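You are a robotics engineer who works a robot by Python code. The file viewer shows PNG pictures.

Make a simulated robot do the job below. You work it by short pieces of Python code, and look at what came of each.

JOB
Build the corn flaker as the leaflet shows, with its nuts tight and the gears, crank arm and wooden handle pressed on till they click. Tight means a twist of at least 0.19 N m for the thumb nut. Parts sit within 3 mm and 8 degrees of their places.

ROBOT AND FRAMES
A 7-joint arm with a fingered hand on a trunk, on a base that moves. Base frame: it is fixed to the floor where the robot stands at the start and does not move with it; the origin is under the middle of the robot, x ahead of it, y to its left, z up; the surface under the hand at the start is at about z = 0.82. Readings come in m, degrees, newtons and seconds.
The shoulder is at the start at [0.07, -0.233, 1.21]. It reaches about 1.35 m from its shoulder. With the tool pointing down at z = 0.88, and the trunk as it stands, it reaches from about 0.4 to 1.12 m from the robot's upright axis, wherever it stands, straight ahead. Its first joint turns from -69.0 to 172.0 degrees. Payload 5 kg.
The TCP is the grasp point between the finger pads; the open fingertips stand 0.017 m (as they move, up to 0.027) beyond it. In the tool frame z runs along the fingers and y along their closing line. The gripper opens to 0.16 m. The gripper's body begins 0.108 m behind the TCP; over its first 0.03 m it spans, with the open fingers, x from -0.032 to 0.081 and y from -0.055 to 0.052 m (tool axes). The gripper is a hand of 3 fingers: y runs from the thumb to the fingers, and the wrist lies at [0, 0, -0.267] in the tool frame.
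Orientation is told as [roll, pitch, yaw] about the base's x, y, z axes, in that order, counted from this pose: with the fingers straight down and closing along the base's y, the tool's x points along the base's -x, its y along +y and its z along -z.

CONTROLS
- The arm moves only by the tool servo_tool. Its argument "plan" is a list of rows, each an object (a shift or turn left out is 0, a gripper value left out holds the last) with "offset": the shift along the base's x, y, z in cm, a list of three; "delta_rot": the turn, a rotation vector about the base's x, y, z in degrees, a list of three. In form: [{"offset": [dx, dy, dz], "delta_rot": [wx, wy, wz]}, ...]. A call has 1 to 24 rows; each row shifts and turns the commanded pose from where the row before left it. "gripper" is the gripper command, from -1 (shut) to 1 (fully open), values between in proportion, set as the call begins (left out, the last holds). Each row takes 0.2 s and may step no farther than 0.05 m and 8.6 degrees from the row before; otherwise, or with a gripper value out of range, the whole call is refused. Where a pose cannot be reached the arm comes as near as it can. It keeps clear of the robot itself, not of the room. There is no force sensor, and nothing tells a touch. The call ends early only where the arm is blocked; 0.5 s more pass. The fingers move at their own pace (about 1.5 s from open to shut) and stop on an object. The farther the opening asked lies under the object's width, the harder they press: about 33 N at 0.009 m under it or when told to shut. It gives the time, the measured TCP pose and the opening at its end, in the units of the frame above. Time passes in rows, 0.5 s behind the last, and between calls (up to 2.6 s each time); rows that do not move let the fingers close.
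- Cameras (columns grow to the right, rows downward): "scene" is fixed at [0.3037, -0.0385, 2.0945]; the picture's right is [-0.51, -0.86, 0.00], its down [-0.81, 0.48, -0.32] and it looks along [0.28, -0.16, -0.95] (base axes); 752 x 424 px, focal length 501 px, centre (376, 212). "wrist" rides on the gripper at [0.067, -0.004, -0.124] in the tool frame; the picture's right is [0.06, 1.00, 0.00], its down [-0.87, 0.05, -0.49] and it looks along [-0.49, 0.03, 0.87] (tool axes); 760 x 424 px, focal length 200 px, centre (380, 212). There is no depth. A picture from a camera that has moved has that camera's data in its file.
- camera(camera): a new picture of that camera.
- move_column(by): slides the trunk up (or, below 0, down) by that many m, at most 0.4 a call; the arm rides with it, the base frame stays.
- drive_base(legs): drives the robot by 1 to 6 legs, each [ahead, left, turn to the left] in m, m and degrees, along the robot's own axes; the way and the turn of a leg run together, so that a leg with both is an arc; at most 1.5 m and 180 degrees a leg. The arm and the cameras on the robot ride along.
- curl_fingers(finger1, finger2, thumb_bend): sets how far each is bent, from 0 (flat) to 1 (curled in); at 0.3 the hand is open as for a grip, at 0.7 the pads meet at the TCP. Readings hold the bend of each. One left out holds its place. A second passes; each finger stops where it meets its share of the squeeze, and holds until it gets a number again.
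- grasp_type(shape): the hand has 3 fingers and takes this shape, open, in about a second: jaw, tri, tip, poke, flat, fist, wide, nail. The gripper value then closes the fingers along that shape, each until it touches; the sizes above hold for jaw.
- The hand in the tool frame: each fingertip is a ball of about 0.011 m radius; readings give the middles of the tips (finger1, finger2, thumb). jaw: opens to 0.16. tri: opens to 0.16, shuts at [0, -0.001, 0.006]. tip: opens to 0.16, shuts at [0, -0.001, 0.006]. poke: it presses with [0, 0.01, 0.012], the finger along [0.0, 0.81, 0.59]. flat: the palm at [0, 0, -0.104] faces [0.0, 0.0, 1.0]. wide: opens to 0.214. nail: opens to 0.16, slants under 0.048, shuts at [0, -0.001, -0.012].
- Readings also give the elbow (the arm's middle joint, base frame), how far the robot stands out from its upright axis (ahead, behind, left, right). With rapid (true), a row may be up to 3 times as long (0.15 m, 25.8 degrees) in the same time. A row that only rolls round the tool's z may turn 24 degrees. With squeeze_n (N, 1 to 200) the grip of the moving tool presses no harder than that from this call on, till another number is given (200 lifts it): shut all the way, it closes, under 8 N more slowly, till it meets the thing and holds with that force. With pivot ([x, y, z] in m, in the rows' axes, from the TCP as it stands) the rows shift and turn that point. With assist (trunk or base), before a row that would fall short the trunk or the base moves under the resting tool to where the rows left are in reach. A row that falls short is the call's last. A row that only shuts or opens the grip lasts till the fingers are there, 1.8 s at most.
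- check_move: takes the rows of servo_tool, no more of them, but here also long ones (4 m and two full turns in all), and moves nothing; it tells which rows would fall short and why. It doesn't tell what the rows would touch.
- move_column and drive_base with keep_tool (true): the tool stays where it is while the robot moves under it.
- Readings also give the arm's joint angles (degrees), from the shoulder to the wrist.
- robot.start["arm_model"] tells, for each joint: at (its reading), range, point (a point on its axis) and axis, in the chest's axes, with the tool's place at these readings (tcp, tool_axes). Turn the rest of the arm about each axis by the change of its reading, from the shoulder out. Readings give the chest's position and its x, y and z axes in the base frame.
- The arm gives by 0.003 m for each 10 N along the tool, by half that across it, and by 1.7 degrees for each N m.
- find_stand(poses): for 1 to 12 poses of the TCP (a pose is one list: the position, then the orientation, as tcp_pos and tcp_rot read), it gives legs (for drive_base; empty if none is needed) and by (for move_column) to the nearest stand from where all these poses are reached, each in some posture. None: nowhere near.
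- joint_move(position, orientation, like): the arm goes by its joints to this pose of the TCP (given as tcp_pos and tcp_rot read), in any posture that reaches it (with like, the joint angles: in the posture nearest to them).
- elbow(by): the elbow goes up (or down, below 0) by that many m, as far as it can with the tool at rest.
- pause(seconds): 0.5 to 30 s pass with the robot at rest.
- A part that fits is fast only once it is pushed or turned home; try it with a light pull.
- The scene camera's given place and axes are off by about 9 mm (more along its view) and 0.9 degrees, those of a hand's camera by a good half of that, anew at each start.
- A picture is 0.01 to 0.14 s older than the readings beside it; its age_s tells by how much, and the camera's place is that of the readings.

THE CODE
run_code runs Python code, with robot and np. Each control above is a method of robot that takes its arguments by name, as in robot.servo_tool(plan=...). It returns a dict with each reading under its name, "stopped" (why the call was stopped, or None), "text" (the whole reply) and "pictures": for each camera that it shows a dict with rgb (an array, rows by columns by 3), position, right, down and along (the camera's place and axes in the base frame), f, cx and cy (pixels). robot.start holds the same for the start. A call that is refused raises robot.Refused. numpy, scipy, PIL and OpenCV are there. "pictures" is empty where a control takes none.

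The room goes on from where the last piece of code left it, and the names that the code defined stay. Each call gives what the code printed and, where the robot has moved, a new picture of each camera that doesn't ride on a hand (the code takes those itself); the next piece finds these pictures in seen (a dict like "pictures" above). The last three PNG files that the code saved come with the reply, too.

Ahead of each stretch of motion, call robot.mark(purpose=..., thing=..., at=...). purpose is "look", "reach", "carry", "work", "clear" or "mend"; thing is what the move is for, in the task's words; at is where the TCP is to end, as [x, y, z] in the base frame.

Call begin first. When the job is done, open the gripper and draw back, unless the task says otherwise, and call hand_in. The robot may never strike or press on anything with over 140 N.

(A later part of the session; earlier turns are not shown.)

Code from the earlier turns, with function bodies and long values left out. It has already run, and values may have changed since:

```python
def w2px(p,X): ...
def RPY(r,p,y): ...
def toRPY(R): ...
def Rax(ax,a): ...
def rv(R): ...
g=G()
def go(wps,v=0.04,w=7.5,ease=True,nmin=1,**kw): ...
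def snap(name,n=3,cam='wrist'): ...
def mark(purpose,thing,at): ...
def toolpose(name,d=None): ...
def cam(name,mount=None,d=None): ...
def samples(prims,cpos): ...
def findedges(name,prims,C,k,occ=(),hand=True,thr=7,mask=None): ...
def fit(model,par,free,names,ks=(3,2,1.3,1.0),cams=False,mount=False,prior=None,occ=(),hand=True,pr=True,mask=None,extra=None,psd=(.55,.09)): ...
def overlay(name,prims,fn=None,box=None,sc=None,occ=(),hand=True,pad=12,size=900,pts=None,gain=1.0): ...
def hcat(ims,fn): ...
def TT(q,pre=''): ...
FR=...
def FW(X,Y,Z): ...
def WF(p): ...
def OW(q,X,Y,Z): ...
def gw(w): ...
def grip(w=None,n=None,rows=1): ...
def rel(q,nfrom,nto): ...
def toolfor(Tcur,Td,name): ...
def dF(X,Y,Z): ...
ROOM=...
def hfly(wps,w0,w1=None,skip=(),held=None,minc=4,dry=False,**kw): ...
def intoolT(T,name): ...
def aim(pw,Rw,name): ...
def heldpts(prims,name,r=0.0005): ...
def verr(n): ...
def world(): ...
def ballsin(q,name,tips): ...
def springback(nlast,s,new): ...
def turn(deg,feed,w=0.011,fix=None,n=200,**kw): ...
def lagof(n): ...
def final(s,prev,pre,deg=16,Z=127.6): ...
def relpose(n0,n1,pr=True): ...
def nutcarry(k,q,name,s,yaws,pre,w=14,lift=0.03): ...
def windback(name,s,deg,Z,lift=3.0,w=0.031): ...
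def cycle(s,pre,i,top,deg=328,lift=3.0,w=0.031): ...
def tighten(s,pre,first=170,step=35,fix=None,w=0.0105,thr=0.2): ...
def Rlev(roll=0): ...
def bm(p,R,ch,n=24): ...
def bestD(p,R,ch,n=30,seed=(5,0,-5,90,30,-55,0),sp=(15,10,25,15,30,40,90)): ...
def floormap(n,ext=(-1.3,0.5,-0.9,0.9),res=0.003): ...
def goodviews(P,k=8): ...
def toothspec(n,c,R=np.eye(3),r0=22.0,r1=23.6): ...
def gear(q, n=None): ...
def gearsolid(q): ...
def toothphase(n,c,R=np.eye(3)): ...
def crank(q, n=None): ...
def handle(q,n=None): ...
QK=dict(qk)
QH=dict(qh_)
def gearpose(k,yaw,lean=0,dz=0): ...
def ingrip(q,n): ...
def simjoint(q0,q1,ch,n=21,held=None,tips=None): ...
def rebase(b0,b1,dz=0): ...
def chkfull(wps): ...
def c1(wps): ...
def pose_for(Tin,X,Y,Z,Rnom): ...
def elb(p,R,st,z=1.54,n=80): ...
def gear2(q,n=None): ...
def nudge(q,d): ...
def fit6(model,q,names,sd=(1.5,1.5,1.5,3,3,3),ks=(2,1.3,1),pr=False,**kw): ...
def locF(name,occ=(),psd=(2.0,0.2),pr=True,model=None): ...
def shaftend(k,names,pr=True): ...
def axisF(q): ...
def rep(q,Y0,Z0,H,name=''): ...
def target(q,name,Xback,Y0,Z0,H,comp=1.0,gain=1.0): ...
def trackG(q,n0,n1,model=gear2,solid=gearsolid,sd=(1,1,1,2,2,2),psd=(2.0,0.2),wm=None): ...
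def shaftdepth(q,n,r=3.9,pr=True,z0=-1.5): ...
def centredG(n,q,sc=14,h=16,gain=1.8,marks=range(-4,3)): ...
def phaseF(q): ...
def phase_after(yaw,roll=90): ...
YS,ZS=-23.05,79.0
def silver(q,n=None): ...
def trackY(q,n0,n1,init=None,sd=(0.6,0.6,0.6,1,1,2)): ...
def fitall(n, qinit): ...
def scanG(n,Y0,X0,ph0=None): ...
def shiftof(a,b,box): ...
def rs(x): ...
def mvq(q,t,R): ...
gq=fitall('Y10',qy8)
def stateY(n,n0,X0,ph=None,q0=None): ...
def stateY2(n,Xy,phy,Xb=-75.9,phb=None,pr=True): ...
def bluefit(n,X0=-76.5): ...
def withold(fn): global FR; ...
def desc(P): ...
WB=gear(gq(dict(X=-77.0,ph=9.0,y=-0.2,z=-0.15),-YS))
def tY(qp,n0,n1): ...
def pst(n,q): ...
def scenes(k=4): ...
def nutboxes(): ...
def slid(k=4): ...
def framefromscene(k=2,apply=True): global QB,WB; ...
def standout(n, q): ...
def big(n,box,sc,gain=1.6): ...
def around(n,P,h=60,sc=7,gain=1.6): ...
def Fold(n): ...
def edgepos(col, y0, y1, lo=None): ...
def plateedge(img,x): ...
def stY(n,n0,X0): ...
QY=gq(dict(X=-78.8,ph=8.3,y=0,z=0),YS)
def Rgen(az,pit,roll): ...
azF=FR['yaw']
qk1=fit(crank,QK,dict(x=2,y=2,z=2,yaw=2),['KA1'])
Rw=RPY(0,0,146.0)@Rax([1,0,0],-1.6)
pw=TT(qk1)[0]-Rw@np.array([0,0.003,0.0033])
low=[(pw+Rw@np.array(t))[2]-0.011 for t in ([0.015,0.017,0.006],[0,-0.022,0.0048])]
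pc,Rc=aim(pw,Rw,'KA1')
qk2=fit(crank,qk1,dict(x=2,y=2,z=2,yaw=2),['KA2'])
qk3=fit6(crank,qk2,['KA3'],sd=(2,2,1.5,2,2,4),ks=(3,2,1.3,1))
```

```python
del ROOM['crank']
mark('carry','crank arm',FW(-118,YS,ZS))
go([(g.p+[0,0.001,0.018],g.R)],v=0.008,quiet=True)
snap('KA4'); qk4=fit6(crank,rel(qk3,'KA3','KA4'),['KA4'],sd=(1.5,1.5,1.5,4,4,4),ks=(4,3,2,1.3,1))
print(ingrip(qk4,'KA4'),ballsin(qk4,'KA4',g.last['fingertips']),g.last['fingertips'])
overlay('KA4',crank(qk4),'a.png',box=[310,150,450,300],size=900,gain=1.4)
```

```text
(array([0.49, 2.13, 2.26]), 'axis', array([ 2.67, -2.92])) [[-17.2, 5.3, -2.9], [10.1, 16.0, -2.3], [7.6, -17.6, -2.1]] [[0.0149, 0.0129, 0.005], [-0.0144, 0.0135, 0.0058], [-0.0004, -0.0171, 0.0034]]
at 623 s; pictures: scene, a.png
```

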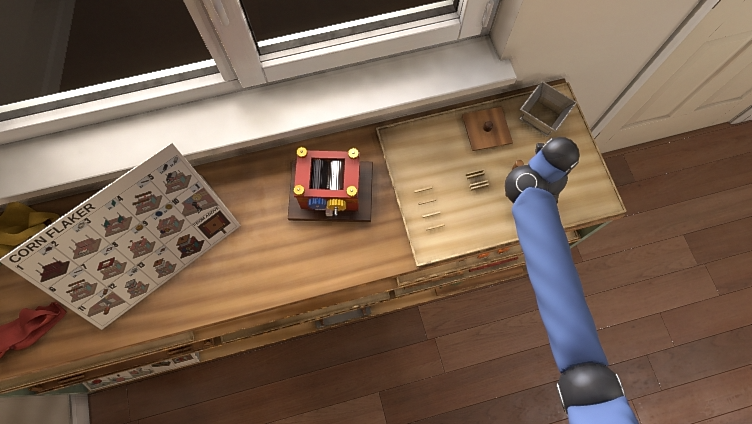

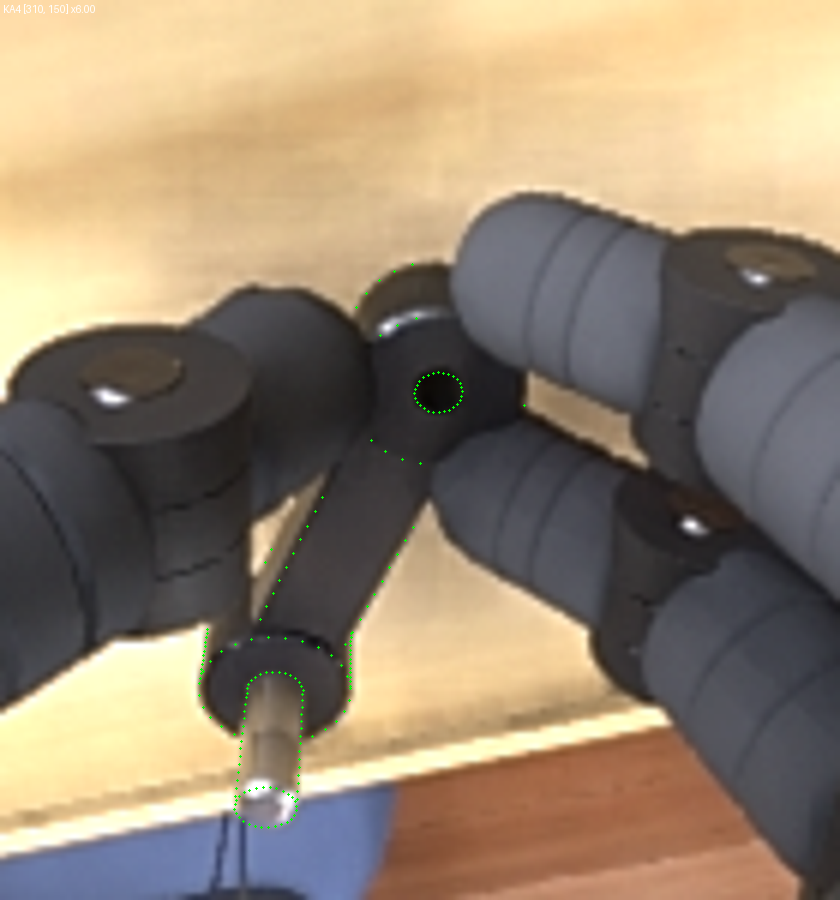

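```python
def partT(X,Y,Z,spin=0):
    R=TT(FR)[1]@Rax([1,0,0],spin)@np.c_[[0,0,-1],[0,-1,0],[-1,0,0]]
    return FW(X,Y,Z),R
print(np.linalg.det(partT(0,0,0)[1]))
def toolat(Tpart,Tin):
    R=Tpart[1]@Tin[1].T; return Tpart[0]-R@Tin[0],R
qk4m=fit6(crank,rel(qk3,'KA3','KA4'),['KA4'],sd=(0.5,0.5,0.4,2,2,2),ks=(2,1.3,1)); print(ingrip(qk4m,'KA4'))
Tin=intoolT(TT(qk4m),'KA4')
pw,Rw=toolat(partT(-135,YS,ZS),Tin); pc=pw-dF(0.5,0,2.2)
print(WF(pc),toRPY(Rw))
held=heldpts(crank(qk4m),'KA4')
wps=[(g.p+[0.006,0.016,0.02],Rgen(-36,80,6)),((0.553,-0.42,0.935),Rgen(-35,48,14)),(FW(-175,-62,100),Rgen(azF,10,22)),(pc,Rw)]
hfly(wps,0.011,held=held,dry=True,rad=[0.02,0.08,0.04,0]); print(c1(wps))
hfly(wps,0.011,held=held,rad=[0.02,0.08,0.04,0],v=0.036,w=6.5)
snap('KA5')
WG=lambda: world()+WB+gear(QY)
overlay('KA5',WG()+crank(rel(qk4m,'KA4','KA5')),'a.png',box=[250,40,520,320],size=1100,gain=1.4)
```

```text
1.0
(array([0.08, 2.13, 3.36]), 'axis', array([ 1.83, -2.7 ]))
[-138.7602528   -20.90145588   76.02516527] [  87.80110549   69.51975032 -127.50417058]
clear: [(np.float64(15.0), 'trayfloor', np.int64(0), [-61, -14, 18]), (np.float64(19.8), 'table', np.int64(0), [-61, -14, 18]), (np.float64(25.2), 'RS', np.int64(47), [11, 5, 17]), (np.float64(34.6), 'rim', np.int64(0), [-61, -14, 18])]
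not moved; rows 16
every row is in reach
clear: [(np.float64(15.0), 'trayfloor', np.int64(0), [-61, -14, 18]), (np.float64(19.8), 'table', np.int64(0), [-61, -14, 18]), (np.float64(25.2), 'RS', np.int64(53), [11, 5, 17]), (np.float64(34.6), 'rim', np.int64(0), [-61, -14, 18])]
t 628.5 stop None tcp [0.6508, -0.1196, 0.9193] [87.8, 70.2, -127.0] w 0.0112 | err mm [0.5 0.7 1.5] deg [ 0.54 -0.41  0.51] | q [7.1, -5.8, -33.0, 77.2, 57.5, 2.2, 72.8]
at 629 s; pictures: scene, a.png
```

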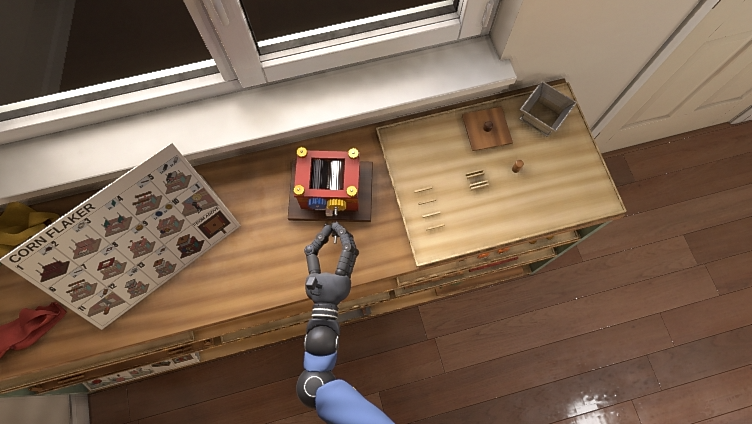

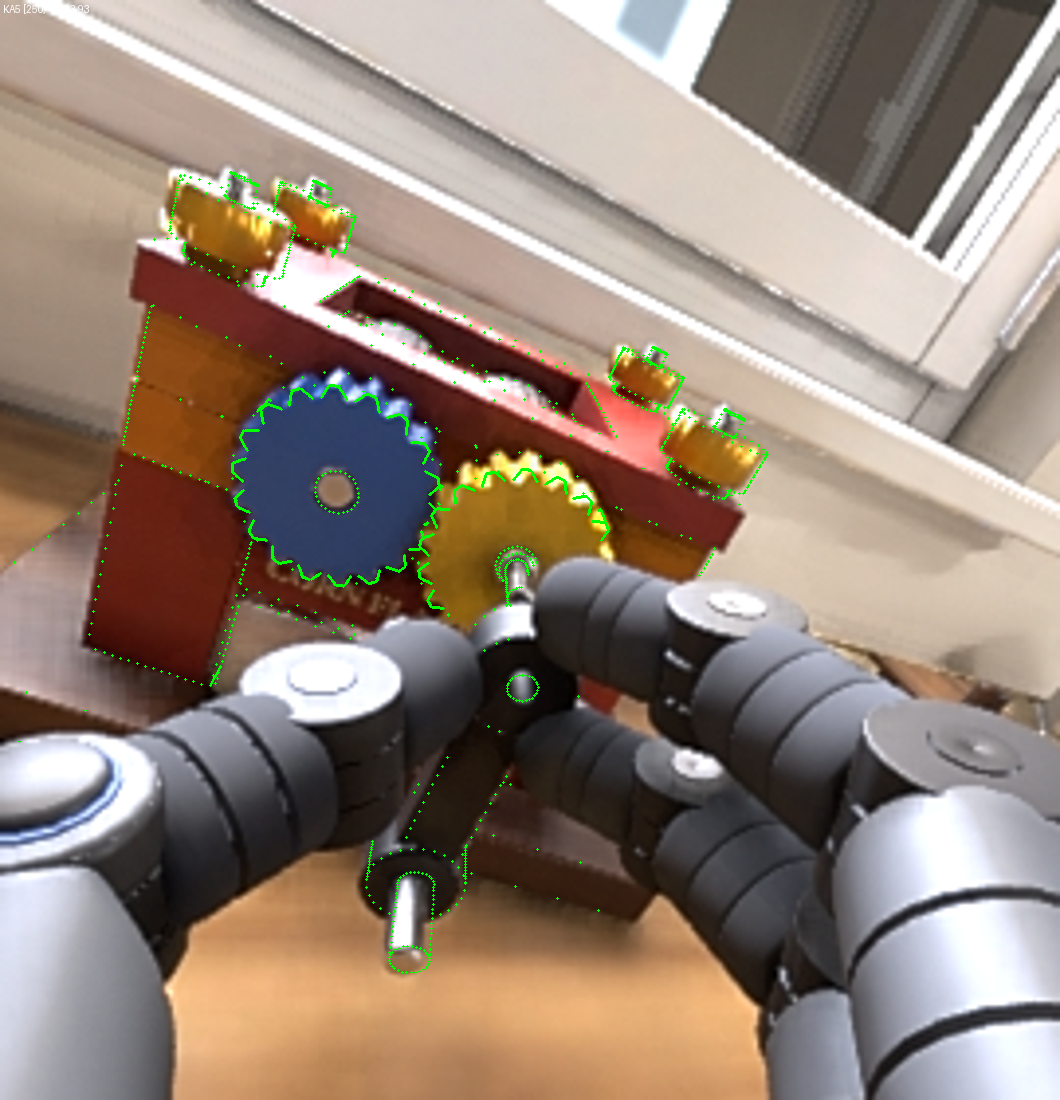

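```python
def camfit(n,occ,n0=None,py=None,pr=True):
    if n0: g.dp[n]=g.dp[n0].copy()
    def mdl(p,n_): return world()+gear(gq(dict(X=p['Xb'],ph=p['pb'],y=p['yb'],z=p['zb']),-YS))+gear(gq(dict(X=p['X'],ph=p['ph'],y=p['y'],z=p['z']),YS))
    p=dict(py or dict(X=-78.8,ph=3.7,y=-0.3,z=0,Xb=-77.3,pb=8.9,yb=-0.25,zb=-0.15))
    fit(mdl,p,dict(ph=3,pb=3),[n],ks=(4,2.5),cams=True,occ=occ,psd=(2.0,0.3),pr=False)
    p=fit(mdl,p,dict(X=0.7,ph=3,y=0.3,z=0.3,Xb=0.5,pb=3,yb=0.2,zb=0.2),[n],ks=(2,1.3,1),cams=True,occ=occ,psd=(2.0,0.3),pr=pr)
    return p,mdl(p,n)
qk=rel(qk4m,'KA4','KA5')
pg,m5=camfit('KA5',crank(qk))
qk=rel(qk4m,'KA4','KA5')
qk5=fit6(crank,qk,['KA5'],sd=(0.6,0.6,0.5,3,3,3),ks=(2,1.3,1),pr=True)
def repK(q,n):
    rep(q,YS,ZS,13.4); x=TT(FR)[1].T@TT(q)[1][:,0]; print('  spin %.1f'%np.degrees(np.arctan2(x[1],-x[2])),'grip',ingrip(q,n),'verr',verr(n)[0],(g.pics[n]['tips']*1000).round(1).tolist())
repK(qk5,'KA5')
hcat([overlay('KA5',m5+crank(qk5),box=[345,160,425,240],size=880,gain=1.6),overlay('KA5',m5+crank(qk5),box=[325,230,395,300],size=880,gain=1.6)],'a.png')
hcat([big(n,[360,190,405,235],14,2.5) for n in ['KA3','KA4','KA5']],'b.png')
```

```text
X=-79.25(0.51) ph=3.08(0.36) y=-0.31(0.15) z=-0.31(0.18) Xb=-77.03(0.36) pb=8.36(0.30) yb=-0.42(0.11) zb=-0.20(0.14)
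KA5:n2100/0.29
   KA5 [ 0.56 -0.45 -0.6  -0.17 -0.11 -0.45]
d0=-0.12(0.26) d1=-0.20(0.19) d2=-0.17(0.38) d3=0.45(0.49) d4=-1.70(0.39) d5=-1.34(0.26)
KA5:n147/0.26
 front X -134.6 back X -121.2 | back face off (Y 0.89, Z -1.07) front off (Y 0.99, Z -0.72) tilt (Y -0.4, Z -1.5)
  spin 1.9 grip (array([0.27, 1.97, 3.52]), 'axis', array([ 0.08, -2.89])) verr [0.77 0.79 1.36] [[14.9, 12.9, 5.0], [-15.2, 12.7, 5.1], [0.0, -16.5, 3.9]]
at 629 s; pictures: a.png, b.png
```

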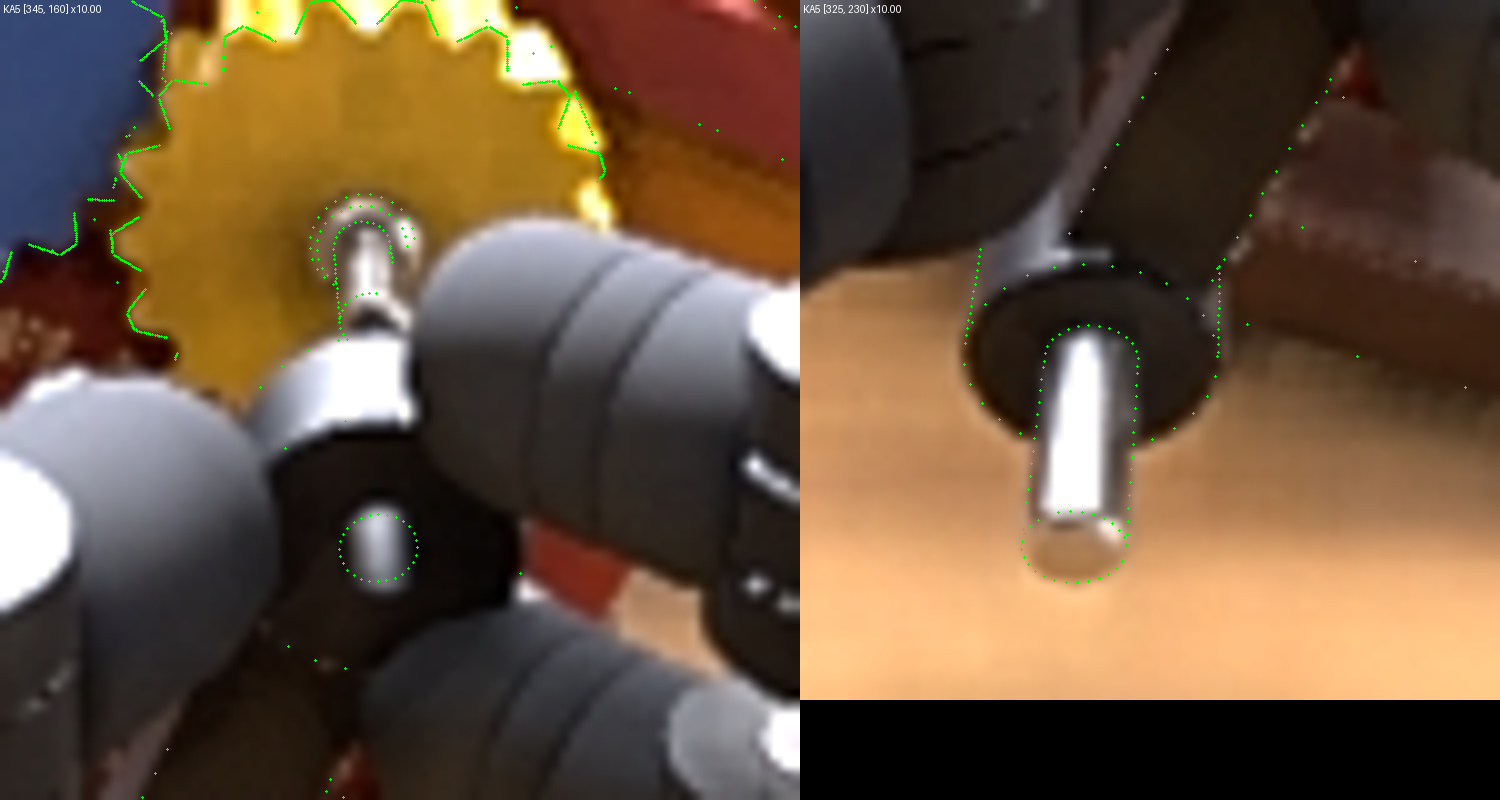

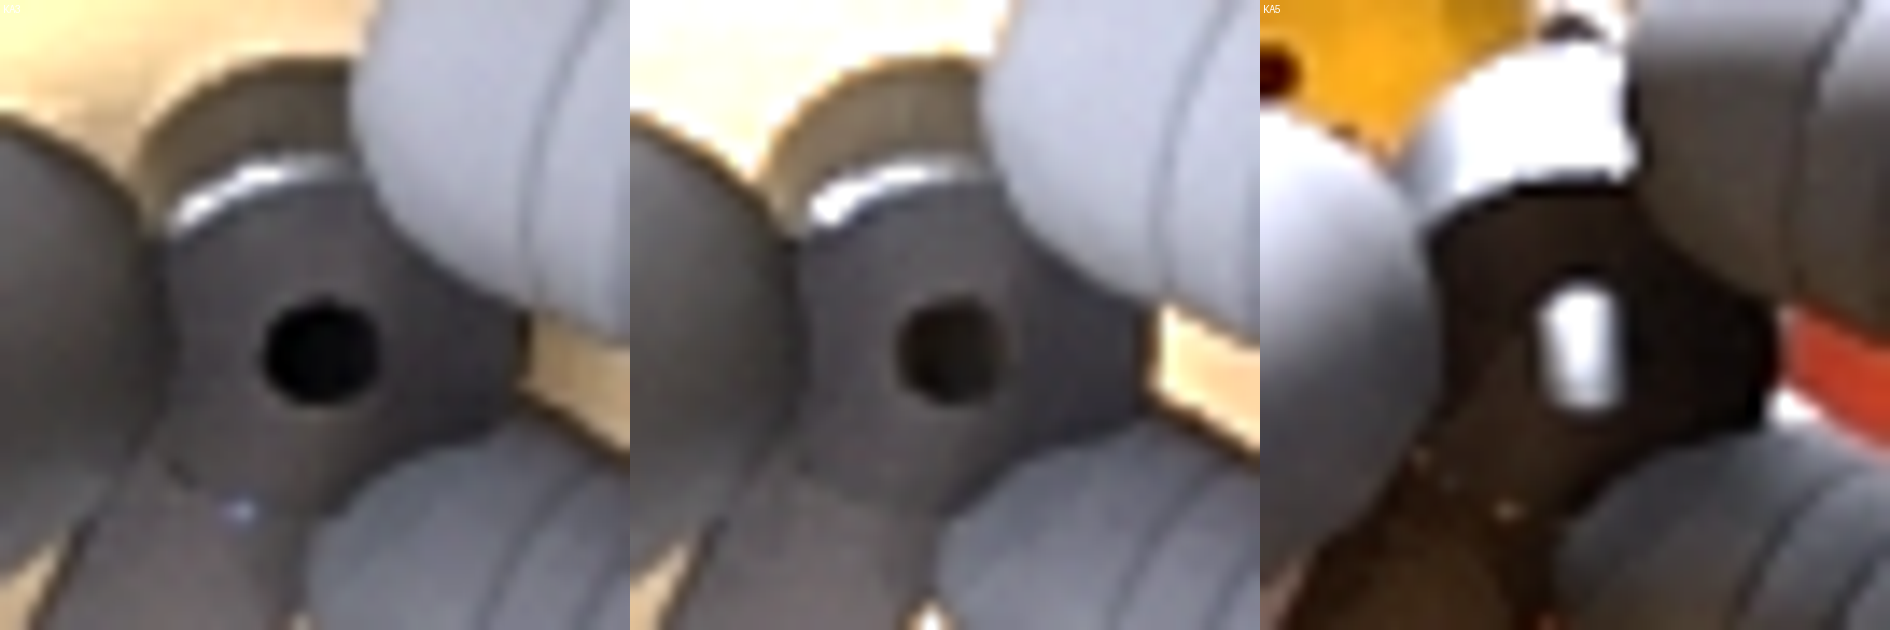

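```python
YT,ZT=YS-0.3,ZS-0.2
pc,Rc=toolfor(TT(qk5),partT(-100.6-13.4,YT,ZT),'KA5')
go([(pc,Rc)],v=0.012,w=2,quiet=True)
def tK(qp,n0,n1,sd=(0.25,0.25,0.25,0.7,0.7,0.7)):
    global pg
    snap(n1); g.dp[n1]=g.dp[n0].copy()
    pg,m=camfit(n1,crank(rel(qp,n0,n1)),py=pg,pr=False)
    q=fit6(crank,rel(qp,n0,n1),[n1],sd=sd,ks=(2,1.3,1)); print({k:round(float(v),2) for k,v in pg.items()},g.dp[n1].round(2)); repK(q,n1); return q,m
qk6,m6=tK(qk5,'KA5','KA6')
overlay('KA6',m6+crank(qk6),'a.png',box=[290,100,460,300],size=1100,gain=1.5)
```

```text
{'X': -79.41, 'ph': 2.81, 'y': -0.4, 'z': -0.41, 'Xb': -76.71, 'pb': 8.54, 'yb': -0.53, 'zb': -0.24} [ 0.38 -1.16  0.68 -0.17  0.01 -0.45]
 front X -113.4 back X -100.0 | back face off (Y -2.38, Z 0.91) front off (Y -2.44, Z 0.97) tilt (Y 0.3, Z -0.3)
  spin 0.0 grip (array([0.29, 1.98, 3.56]), 'axis', array([ 0.27, -3.19])) verr [ 1.34 -1.35  2.53] [[14.9, 12.9, 5.0], [-15.2, 12.7, 5.1], [0.0, -16.5, 3.9]]
at 629 s; pictures: scene, a.png
```

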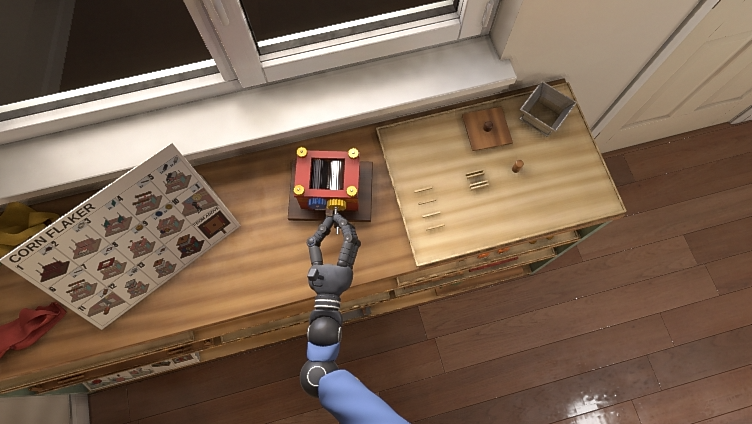

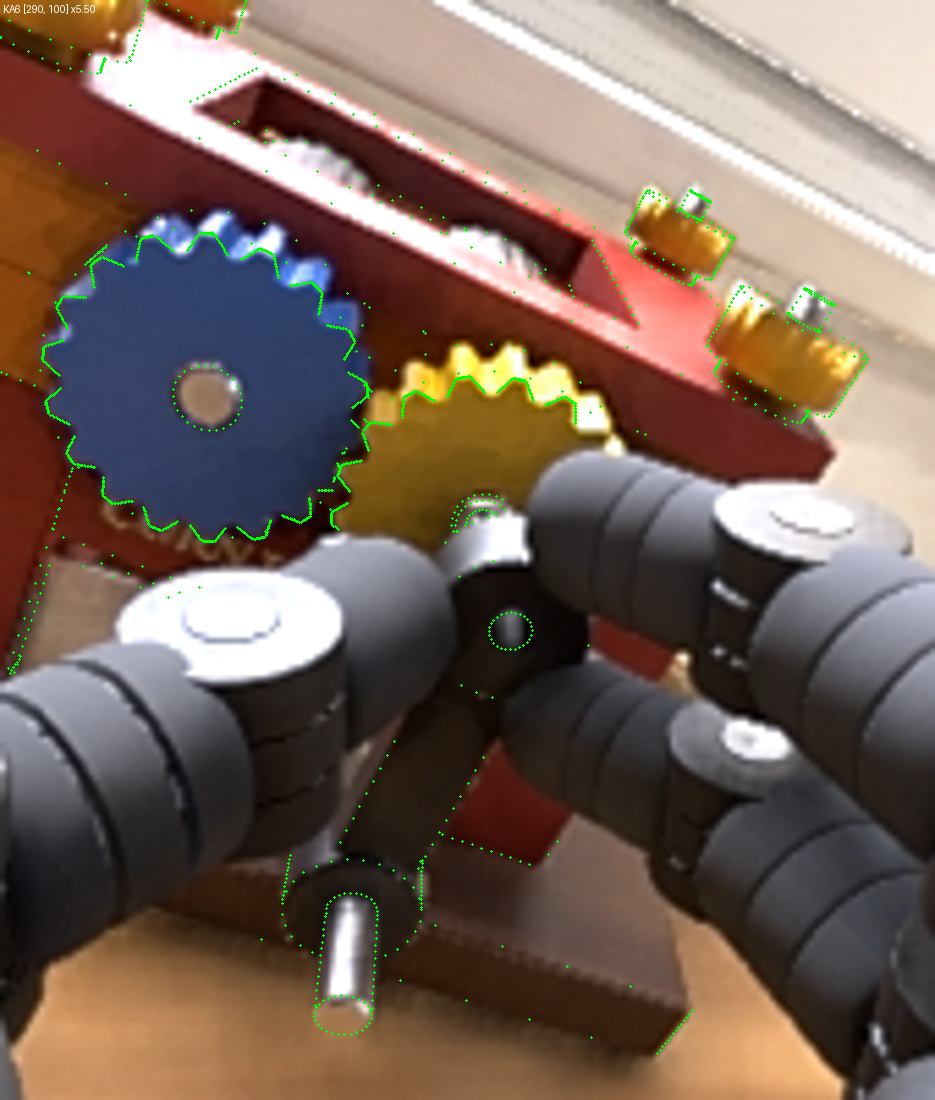

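```python
YT,ZT=YS-0.35,ZS-0.25
def corrK(q,dX=0,gain=0.9):
    c,a=axisF(q); bk=c+a*13.4
    return g.p+dF(dX,(YT-bk[1])*gain,(ZT-bk[2])*gain)
go([(corrK(qk6,0.3),g.R)],v=0.003,quiet=True)
qk7,m7=tK(qk6,'KA6','KA7')
```

```text
{'X': -79.23, 'ph': 3.02, 'y': -0.52, 'z': -0.38, 'Xb': -76.53, 'pb': 8.65, 'yb': -0.49, 'zb': -0.32} [ 0.45 -0.12  1.86 -0.19 -0.09 -0.42]
 front X -112.4 back X -99.0 | back face off (Y -0.07, Z 0.08) front off (Y -0.20, Z 0.13) tilt (Y 0.6, Z -0.2)
  spin -0.0 grip (array([0.2 , 2.01, 3.56]), 'axis', array([ 0.45, -3.35])) verr [ 2.   -0.88  2.8 ] [[14.9, 12.9, 5.0], [-15.2, 12.7, 5.1], [0.0, -16.5, 3.9]]
at 630 s; pictures: scene
```

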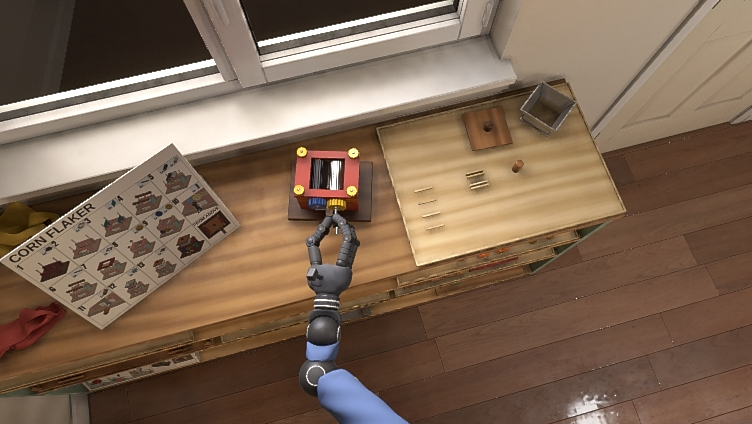

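```python
go([(corrK(qk7,7.0,0.6),g.R)],v=0.002,quiet=True)
def tK2(qp,n0,n1,Xs,sd=(0.4,0.4,0.5,1.2,1.2,1.2)):
    global pg
    snap(n1); g.dp[n1]=g.dp[n0].copy()
    occ=crank(rel(qp,n0,n1))
    fit(lambda q_,n:world()+gear(gq(dict(X=pg['Xb'],ph=pg['pb'],y=pg['yb'],z=pg['zb']),-YS)),{'d':0},{'d':1},[n1],ks=(4,2.5,1.3,1),cams=True,occ=occ+gearsolid(QY),psd=(2.0,0.3),pr=False)
    occ=crank(rel(qp,n0,n1)); best=[]
    for X in Xs:
        for ph in (pg['ph']-4,pg['ph'],pg['ph']+4):
            p=fit(lambda p,n:gear(gq(p,YS)),dict(X=X,ph=ph,y=-0.4,z=-0.3),dict(X=1.5,ph=3,y=0.25,z=0.2),[n1],ks=(1.5,1),pr=False,occ=occ)
            C=cam(n1); P=gear(gq(p,YS)); idx,tg,nr,wt=findedges(n1,P,C,1,occ,True); X_,_=samples(P,C['position']); e=((w2px(C,X_[idx])-tg)*nr).sum(1)
            best.append((float((wt*np.exp(-(e/0.4)**2)).sum()),p))
    best.sort(key=lambda a:-a[0]); pg.update(best[0][1])
    q=fit6(crank,rel(qp,n0,n1),[n1],sd=sd,ks=(2,1.3,1)); print('yellow',{k:round(float(v),2) for k,v in best[0][1].items()},g.dp[n1].round(2)); repK(q,n1)
    return q,world()+gear(gq(pg,YS))
qk8,m8=tK2(qk7,'KA7','KA8',[-79.2,-77.5,-76])
overlay('KA8',m8+crank(qk8),'a.png',box=[290,100,460,300],size=1100,gain=1.5)
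```

```text
yellow {'X': -78.52, 'ph': 3.77, 'y': -0.37, 'z': -0.4} [ 0.   -0.26  1.4  -0.16  0.03 -0.32]
 front X -106.2 back X -92.8 | back face off (Y 0.23, Z 0.08) front off (Y 0.16, Z -0.32) tilt (Y 0.3, Z 1.7)
  spin -0.6 grip (array([0.29, 2.38, 3.97]), 'axis', array([ 2.06, -2.43])) verr [ 0.86 -0.01  2.33] [[14.9, 12.9, 5.0], [-14.9, 11.9, 6.3], [0.0, -16.5, 3.9]]
at 631 s; pictures: scene, a.png
```

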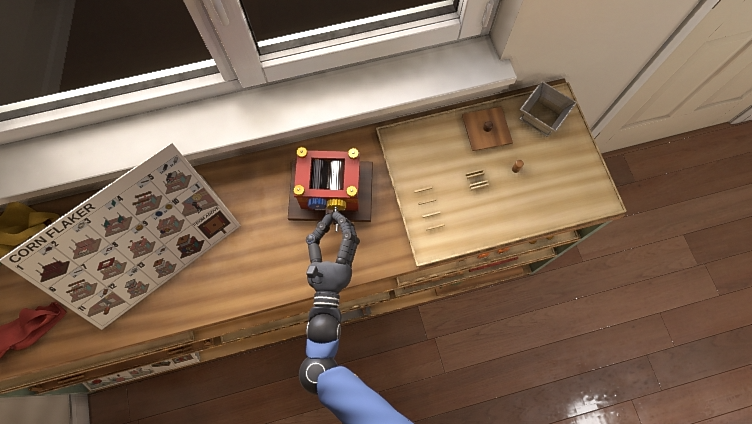

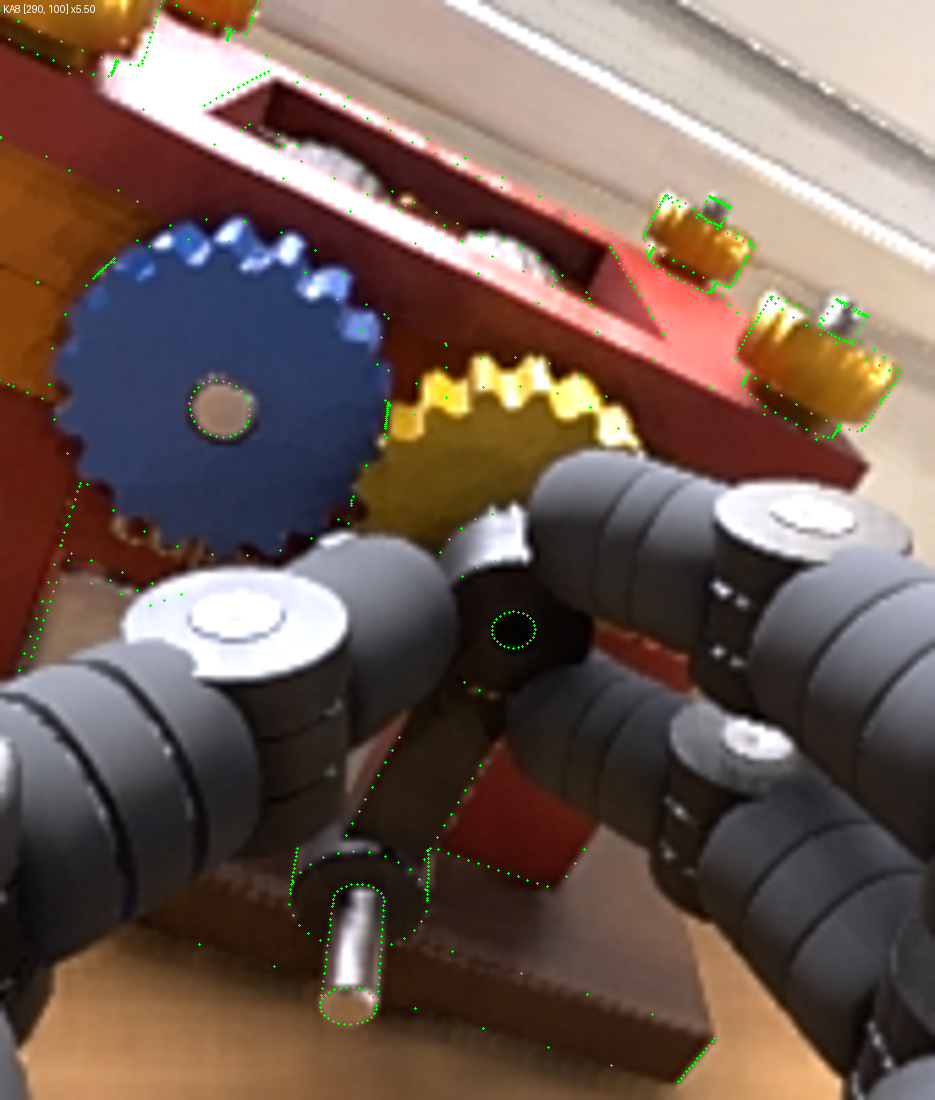

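```python
mark('work','crank arm',g.p+dF(17.5,0,0))
go([(g.p+dF(10.0,-0.4,-0.2),g.R)],v=0.004,quiet=True)
qk9,m9=tK2(qk8,'KA8','KA9',[-78.5,-76.5])
c,a=axisF(qk9); bk=c+a*13.4; v=verr('KA9')[0]
if v[0]>-1.0 and bk[0]>-85:
    go([(g.p+dF(-79.6-bk[0]+4.8,0,0),g.R)],v=0.003,quiet=True)
    qk10,m10=tK2(qk9,'KA9','KA10',[-77.5,-76])
    hcat([big('KA9',[350,170,420,240],11,2.2),big('KA10',[350,170,420,240],11,2.2)],'b.png')
    overlay('KA10',m10+crank(qk10),'a.png',box=[290,100,460,300],size=1100,gain=1.5)
```

```text
yellow {'X': -78.68, 'ph': 3.19, 'y': -0.47, 'z': -0.33} [ 0.36  0.18  0.93 -0.21  0.01 -0.25]
 front X -97.3 back X -83.9 | back face off (Y -0.16, Z -0.10) front off (Y -0.36, Z -0.41) tilt (Y 0.8, Z 1.3)
  spin -0.5 grip (array([0.2 , 2.35, 3.9 ]), 'axis', array([ 1.87, -3.04])) verr [-0.23 -0.13  2.53] [[14.9, 12.9, 5.0], [-14.9, 11.9, 6.3], [0.0, -16.5, 3.9]]
yellow {'X': -76.73, 'ph': 2.82, 'y': -0.43, 'z': -0.35} [-0.05 -0.62  0.43 -0.12  0.05 -0.28]
 front X -93.1 back X -79.7 | back face off (Y -0.21, Z -0.45) front off (Y -0.48, Z -0.53) tilt (Y 1.1, Z 0.4)
  spin -0.2 grip (array([-0.22,  2.76,  3.24]), 'axis', array([ 1.23, -3.65])) verr [-4.45  0.25  2.65] [[14.6, 14.9, 5.3], [-14.9, 11.9, 6.3], [0.0, -16.5, 3.9]]
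at 633 s; pictures: scene, b.png, a.png
```

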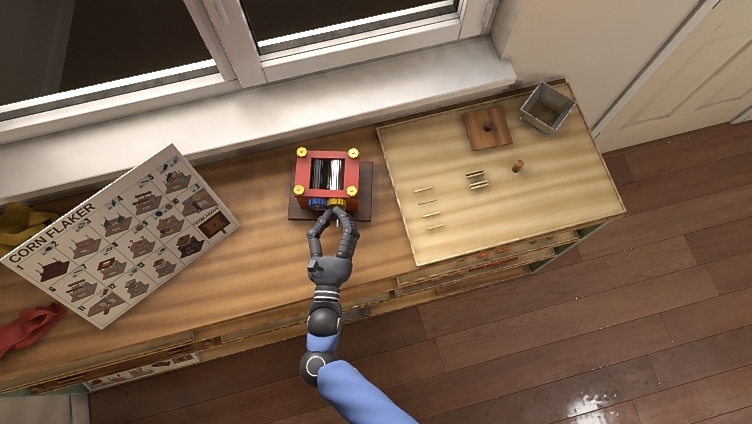

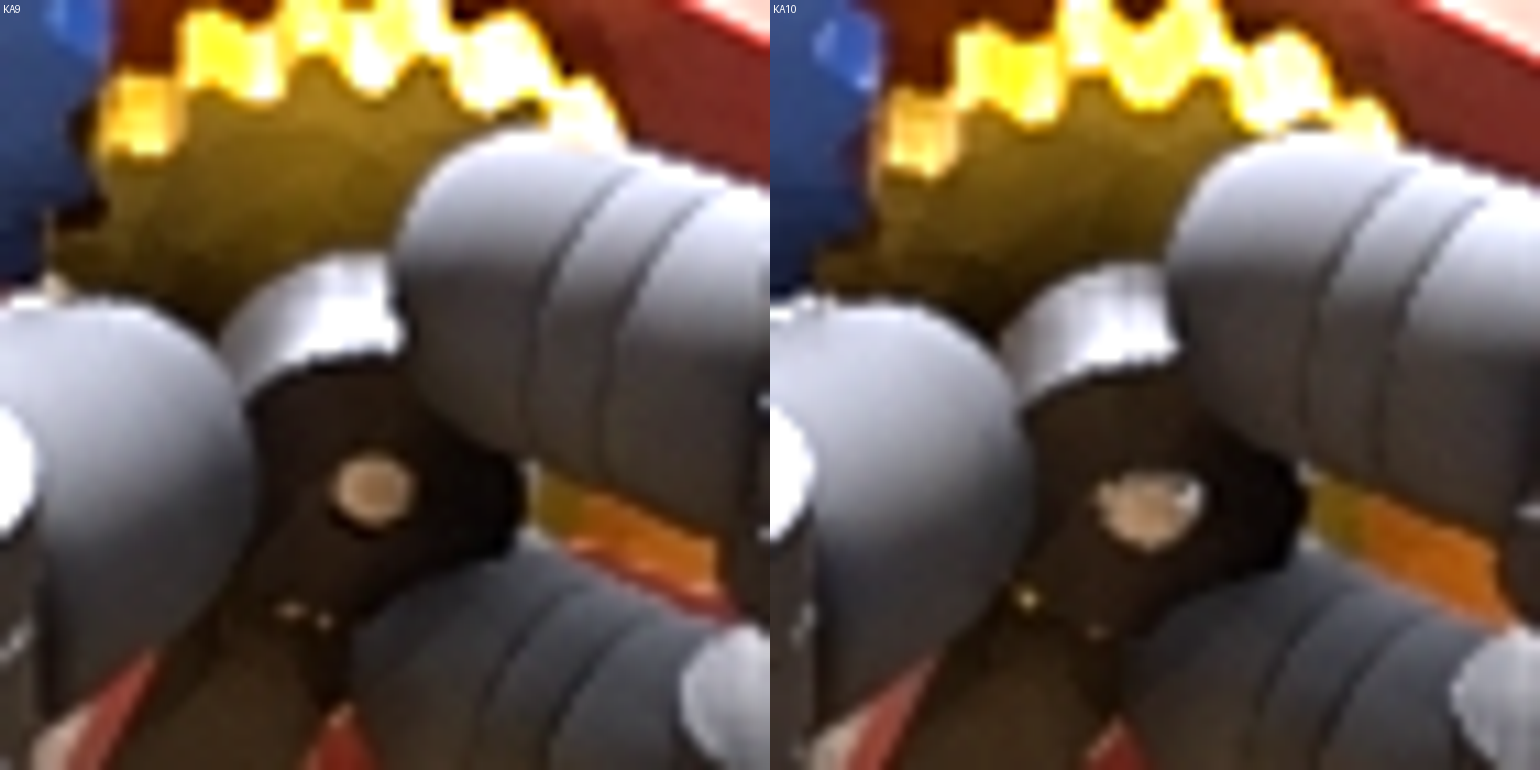

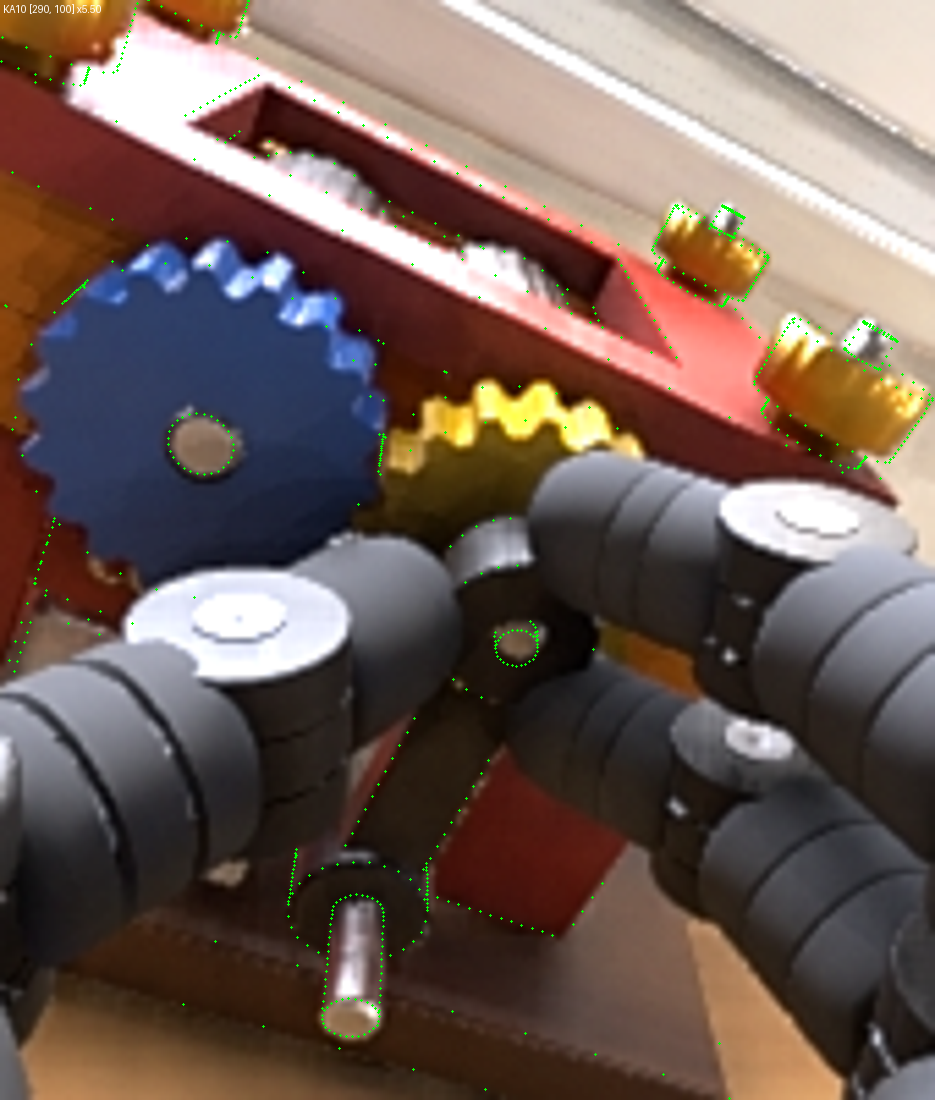

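```python
mark('work','crank arm',g.p+dF(-7.2,0,0))
go([(g.p+dF(-7.2,0,0),g.R)],v=0.002,quiet=True)
qk11,m11=tK2(qk10,'KA10','KA11',[-79,-77.5,-76])
hcat([big('KA10',[350,170,420,240],11,2.2),big('KA11',[350,170,420,240],11,2.2)],'b.png')
```

```text
yellow {'X': -76.93, 'ph': 2.68, 'y': -0.3, 'z': -0.33} [-0.56 -0.47  1.08 -0.07 -0.03 -0.29]
 front X -94.0 back X -80.6 | back face off (Y 0.08, Z -0.10) front off (Y -0.24, Z -0.23) tilt (Y 1.4, Z 0.5)
  spin 0.1 grip (array([0.19, 2.75, 3.59]), 'axis', array([ 1.4 , -3.78])) verr [1.5  0.34 2.57] [[14.6, 14.9, 5.3], [-14.9, 11.9, 6.3], [0.0, -16.5, 3.9]]
at 635 s; pictures: scene, b.png
```

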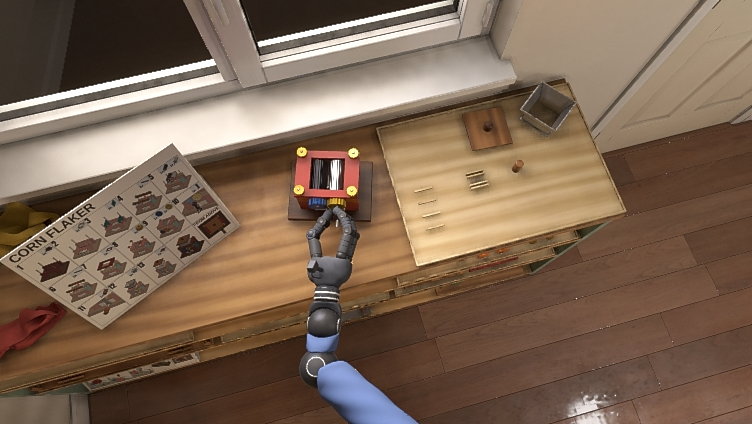

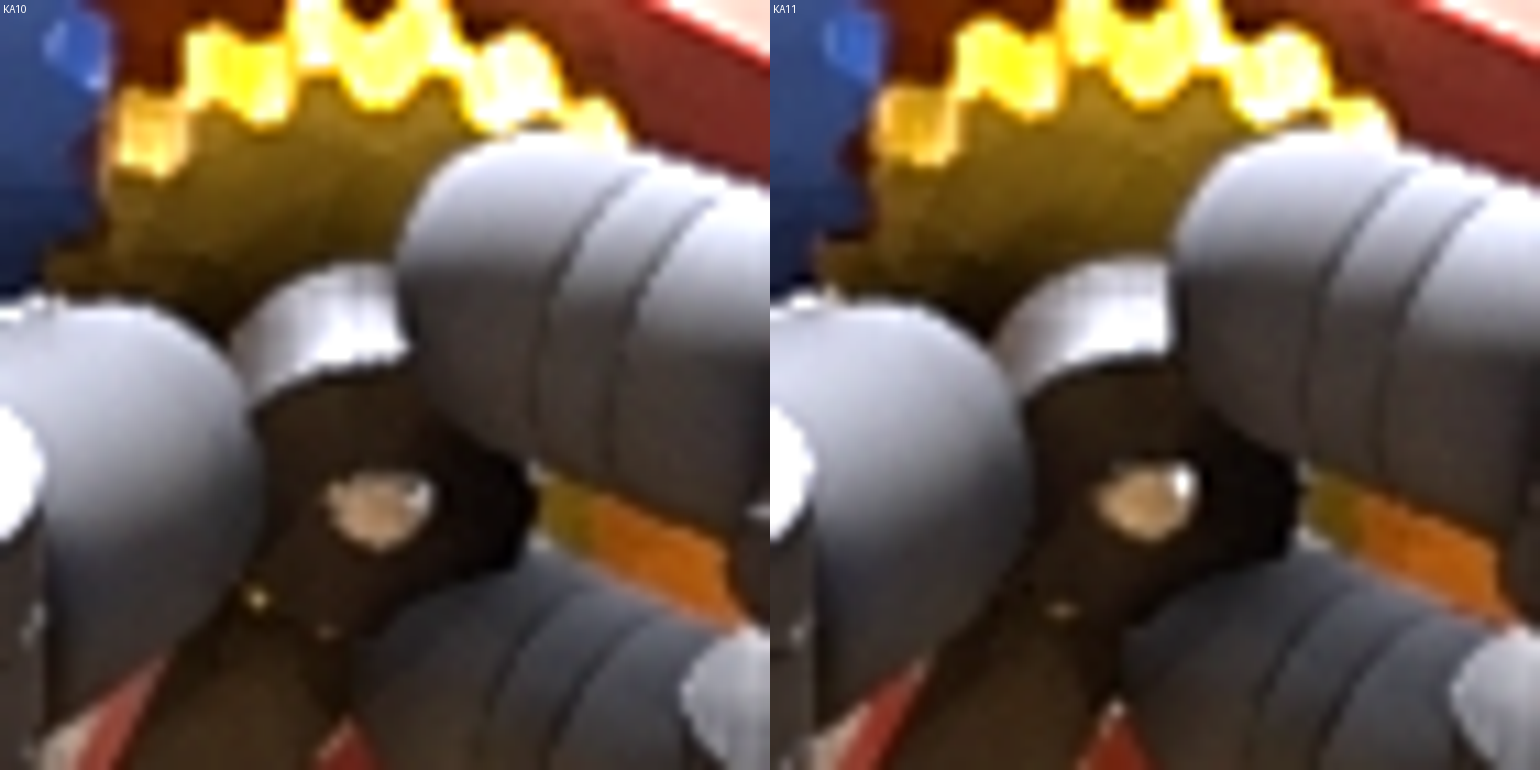

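```python
go([(g.p+dF(-2.0,0,0),g.R)],v=0.001,quiet=True)
qk12,m12=tK2(qk11,'KA11','KA12',[-79,-77.5,-76])
hcat([big('KA11',[350,170,420,240],11,2.2),big('KA12',[350,170,420,240],11,2.2)],'b.png')
```

```text
yellow {'X': -77.45, 'ph': 2.71, 'y': -0.5, 'z': -0.38} [ 0.56 -0.59  0.56 -0.17  0.01 -0.51]
 front X -95.1 back X -81.7 | back face off (Y 0.01, Z 0.17) front off (Y -0.40, Z -0.03) tilt (Y 1.8, Z 0.9)
  spin -0.0 grip (array([0.32, 2.67, 3.78]), 'axis', array([ 1.88, -4.1 ])) verr [2.23 0.07 2.68] [[15.2, 13.8, 6.0], [-14.9, 11.9, 6.3], [0.0, -16.5, 3.9]]
at 636 s; pictures: scene, b.png
```

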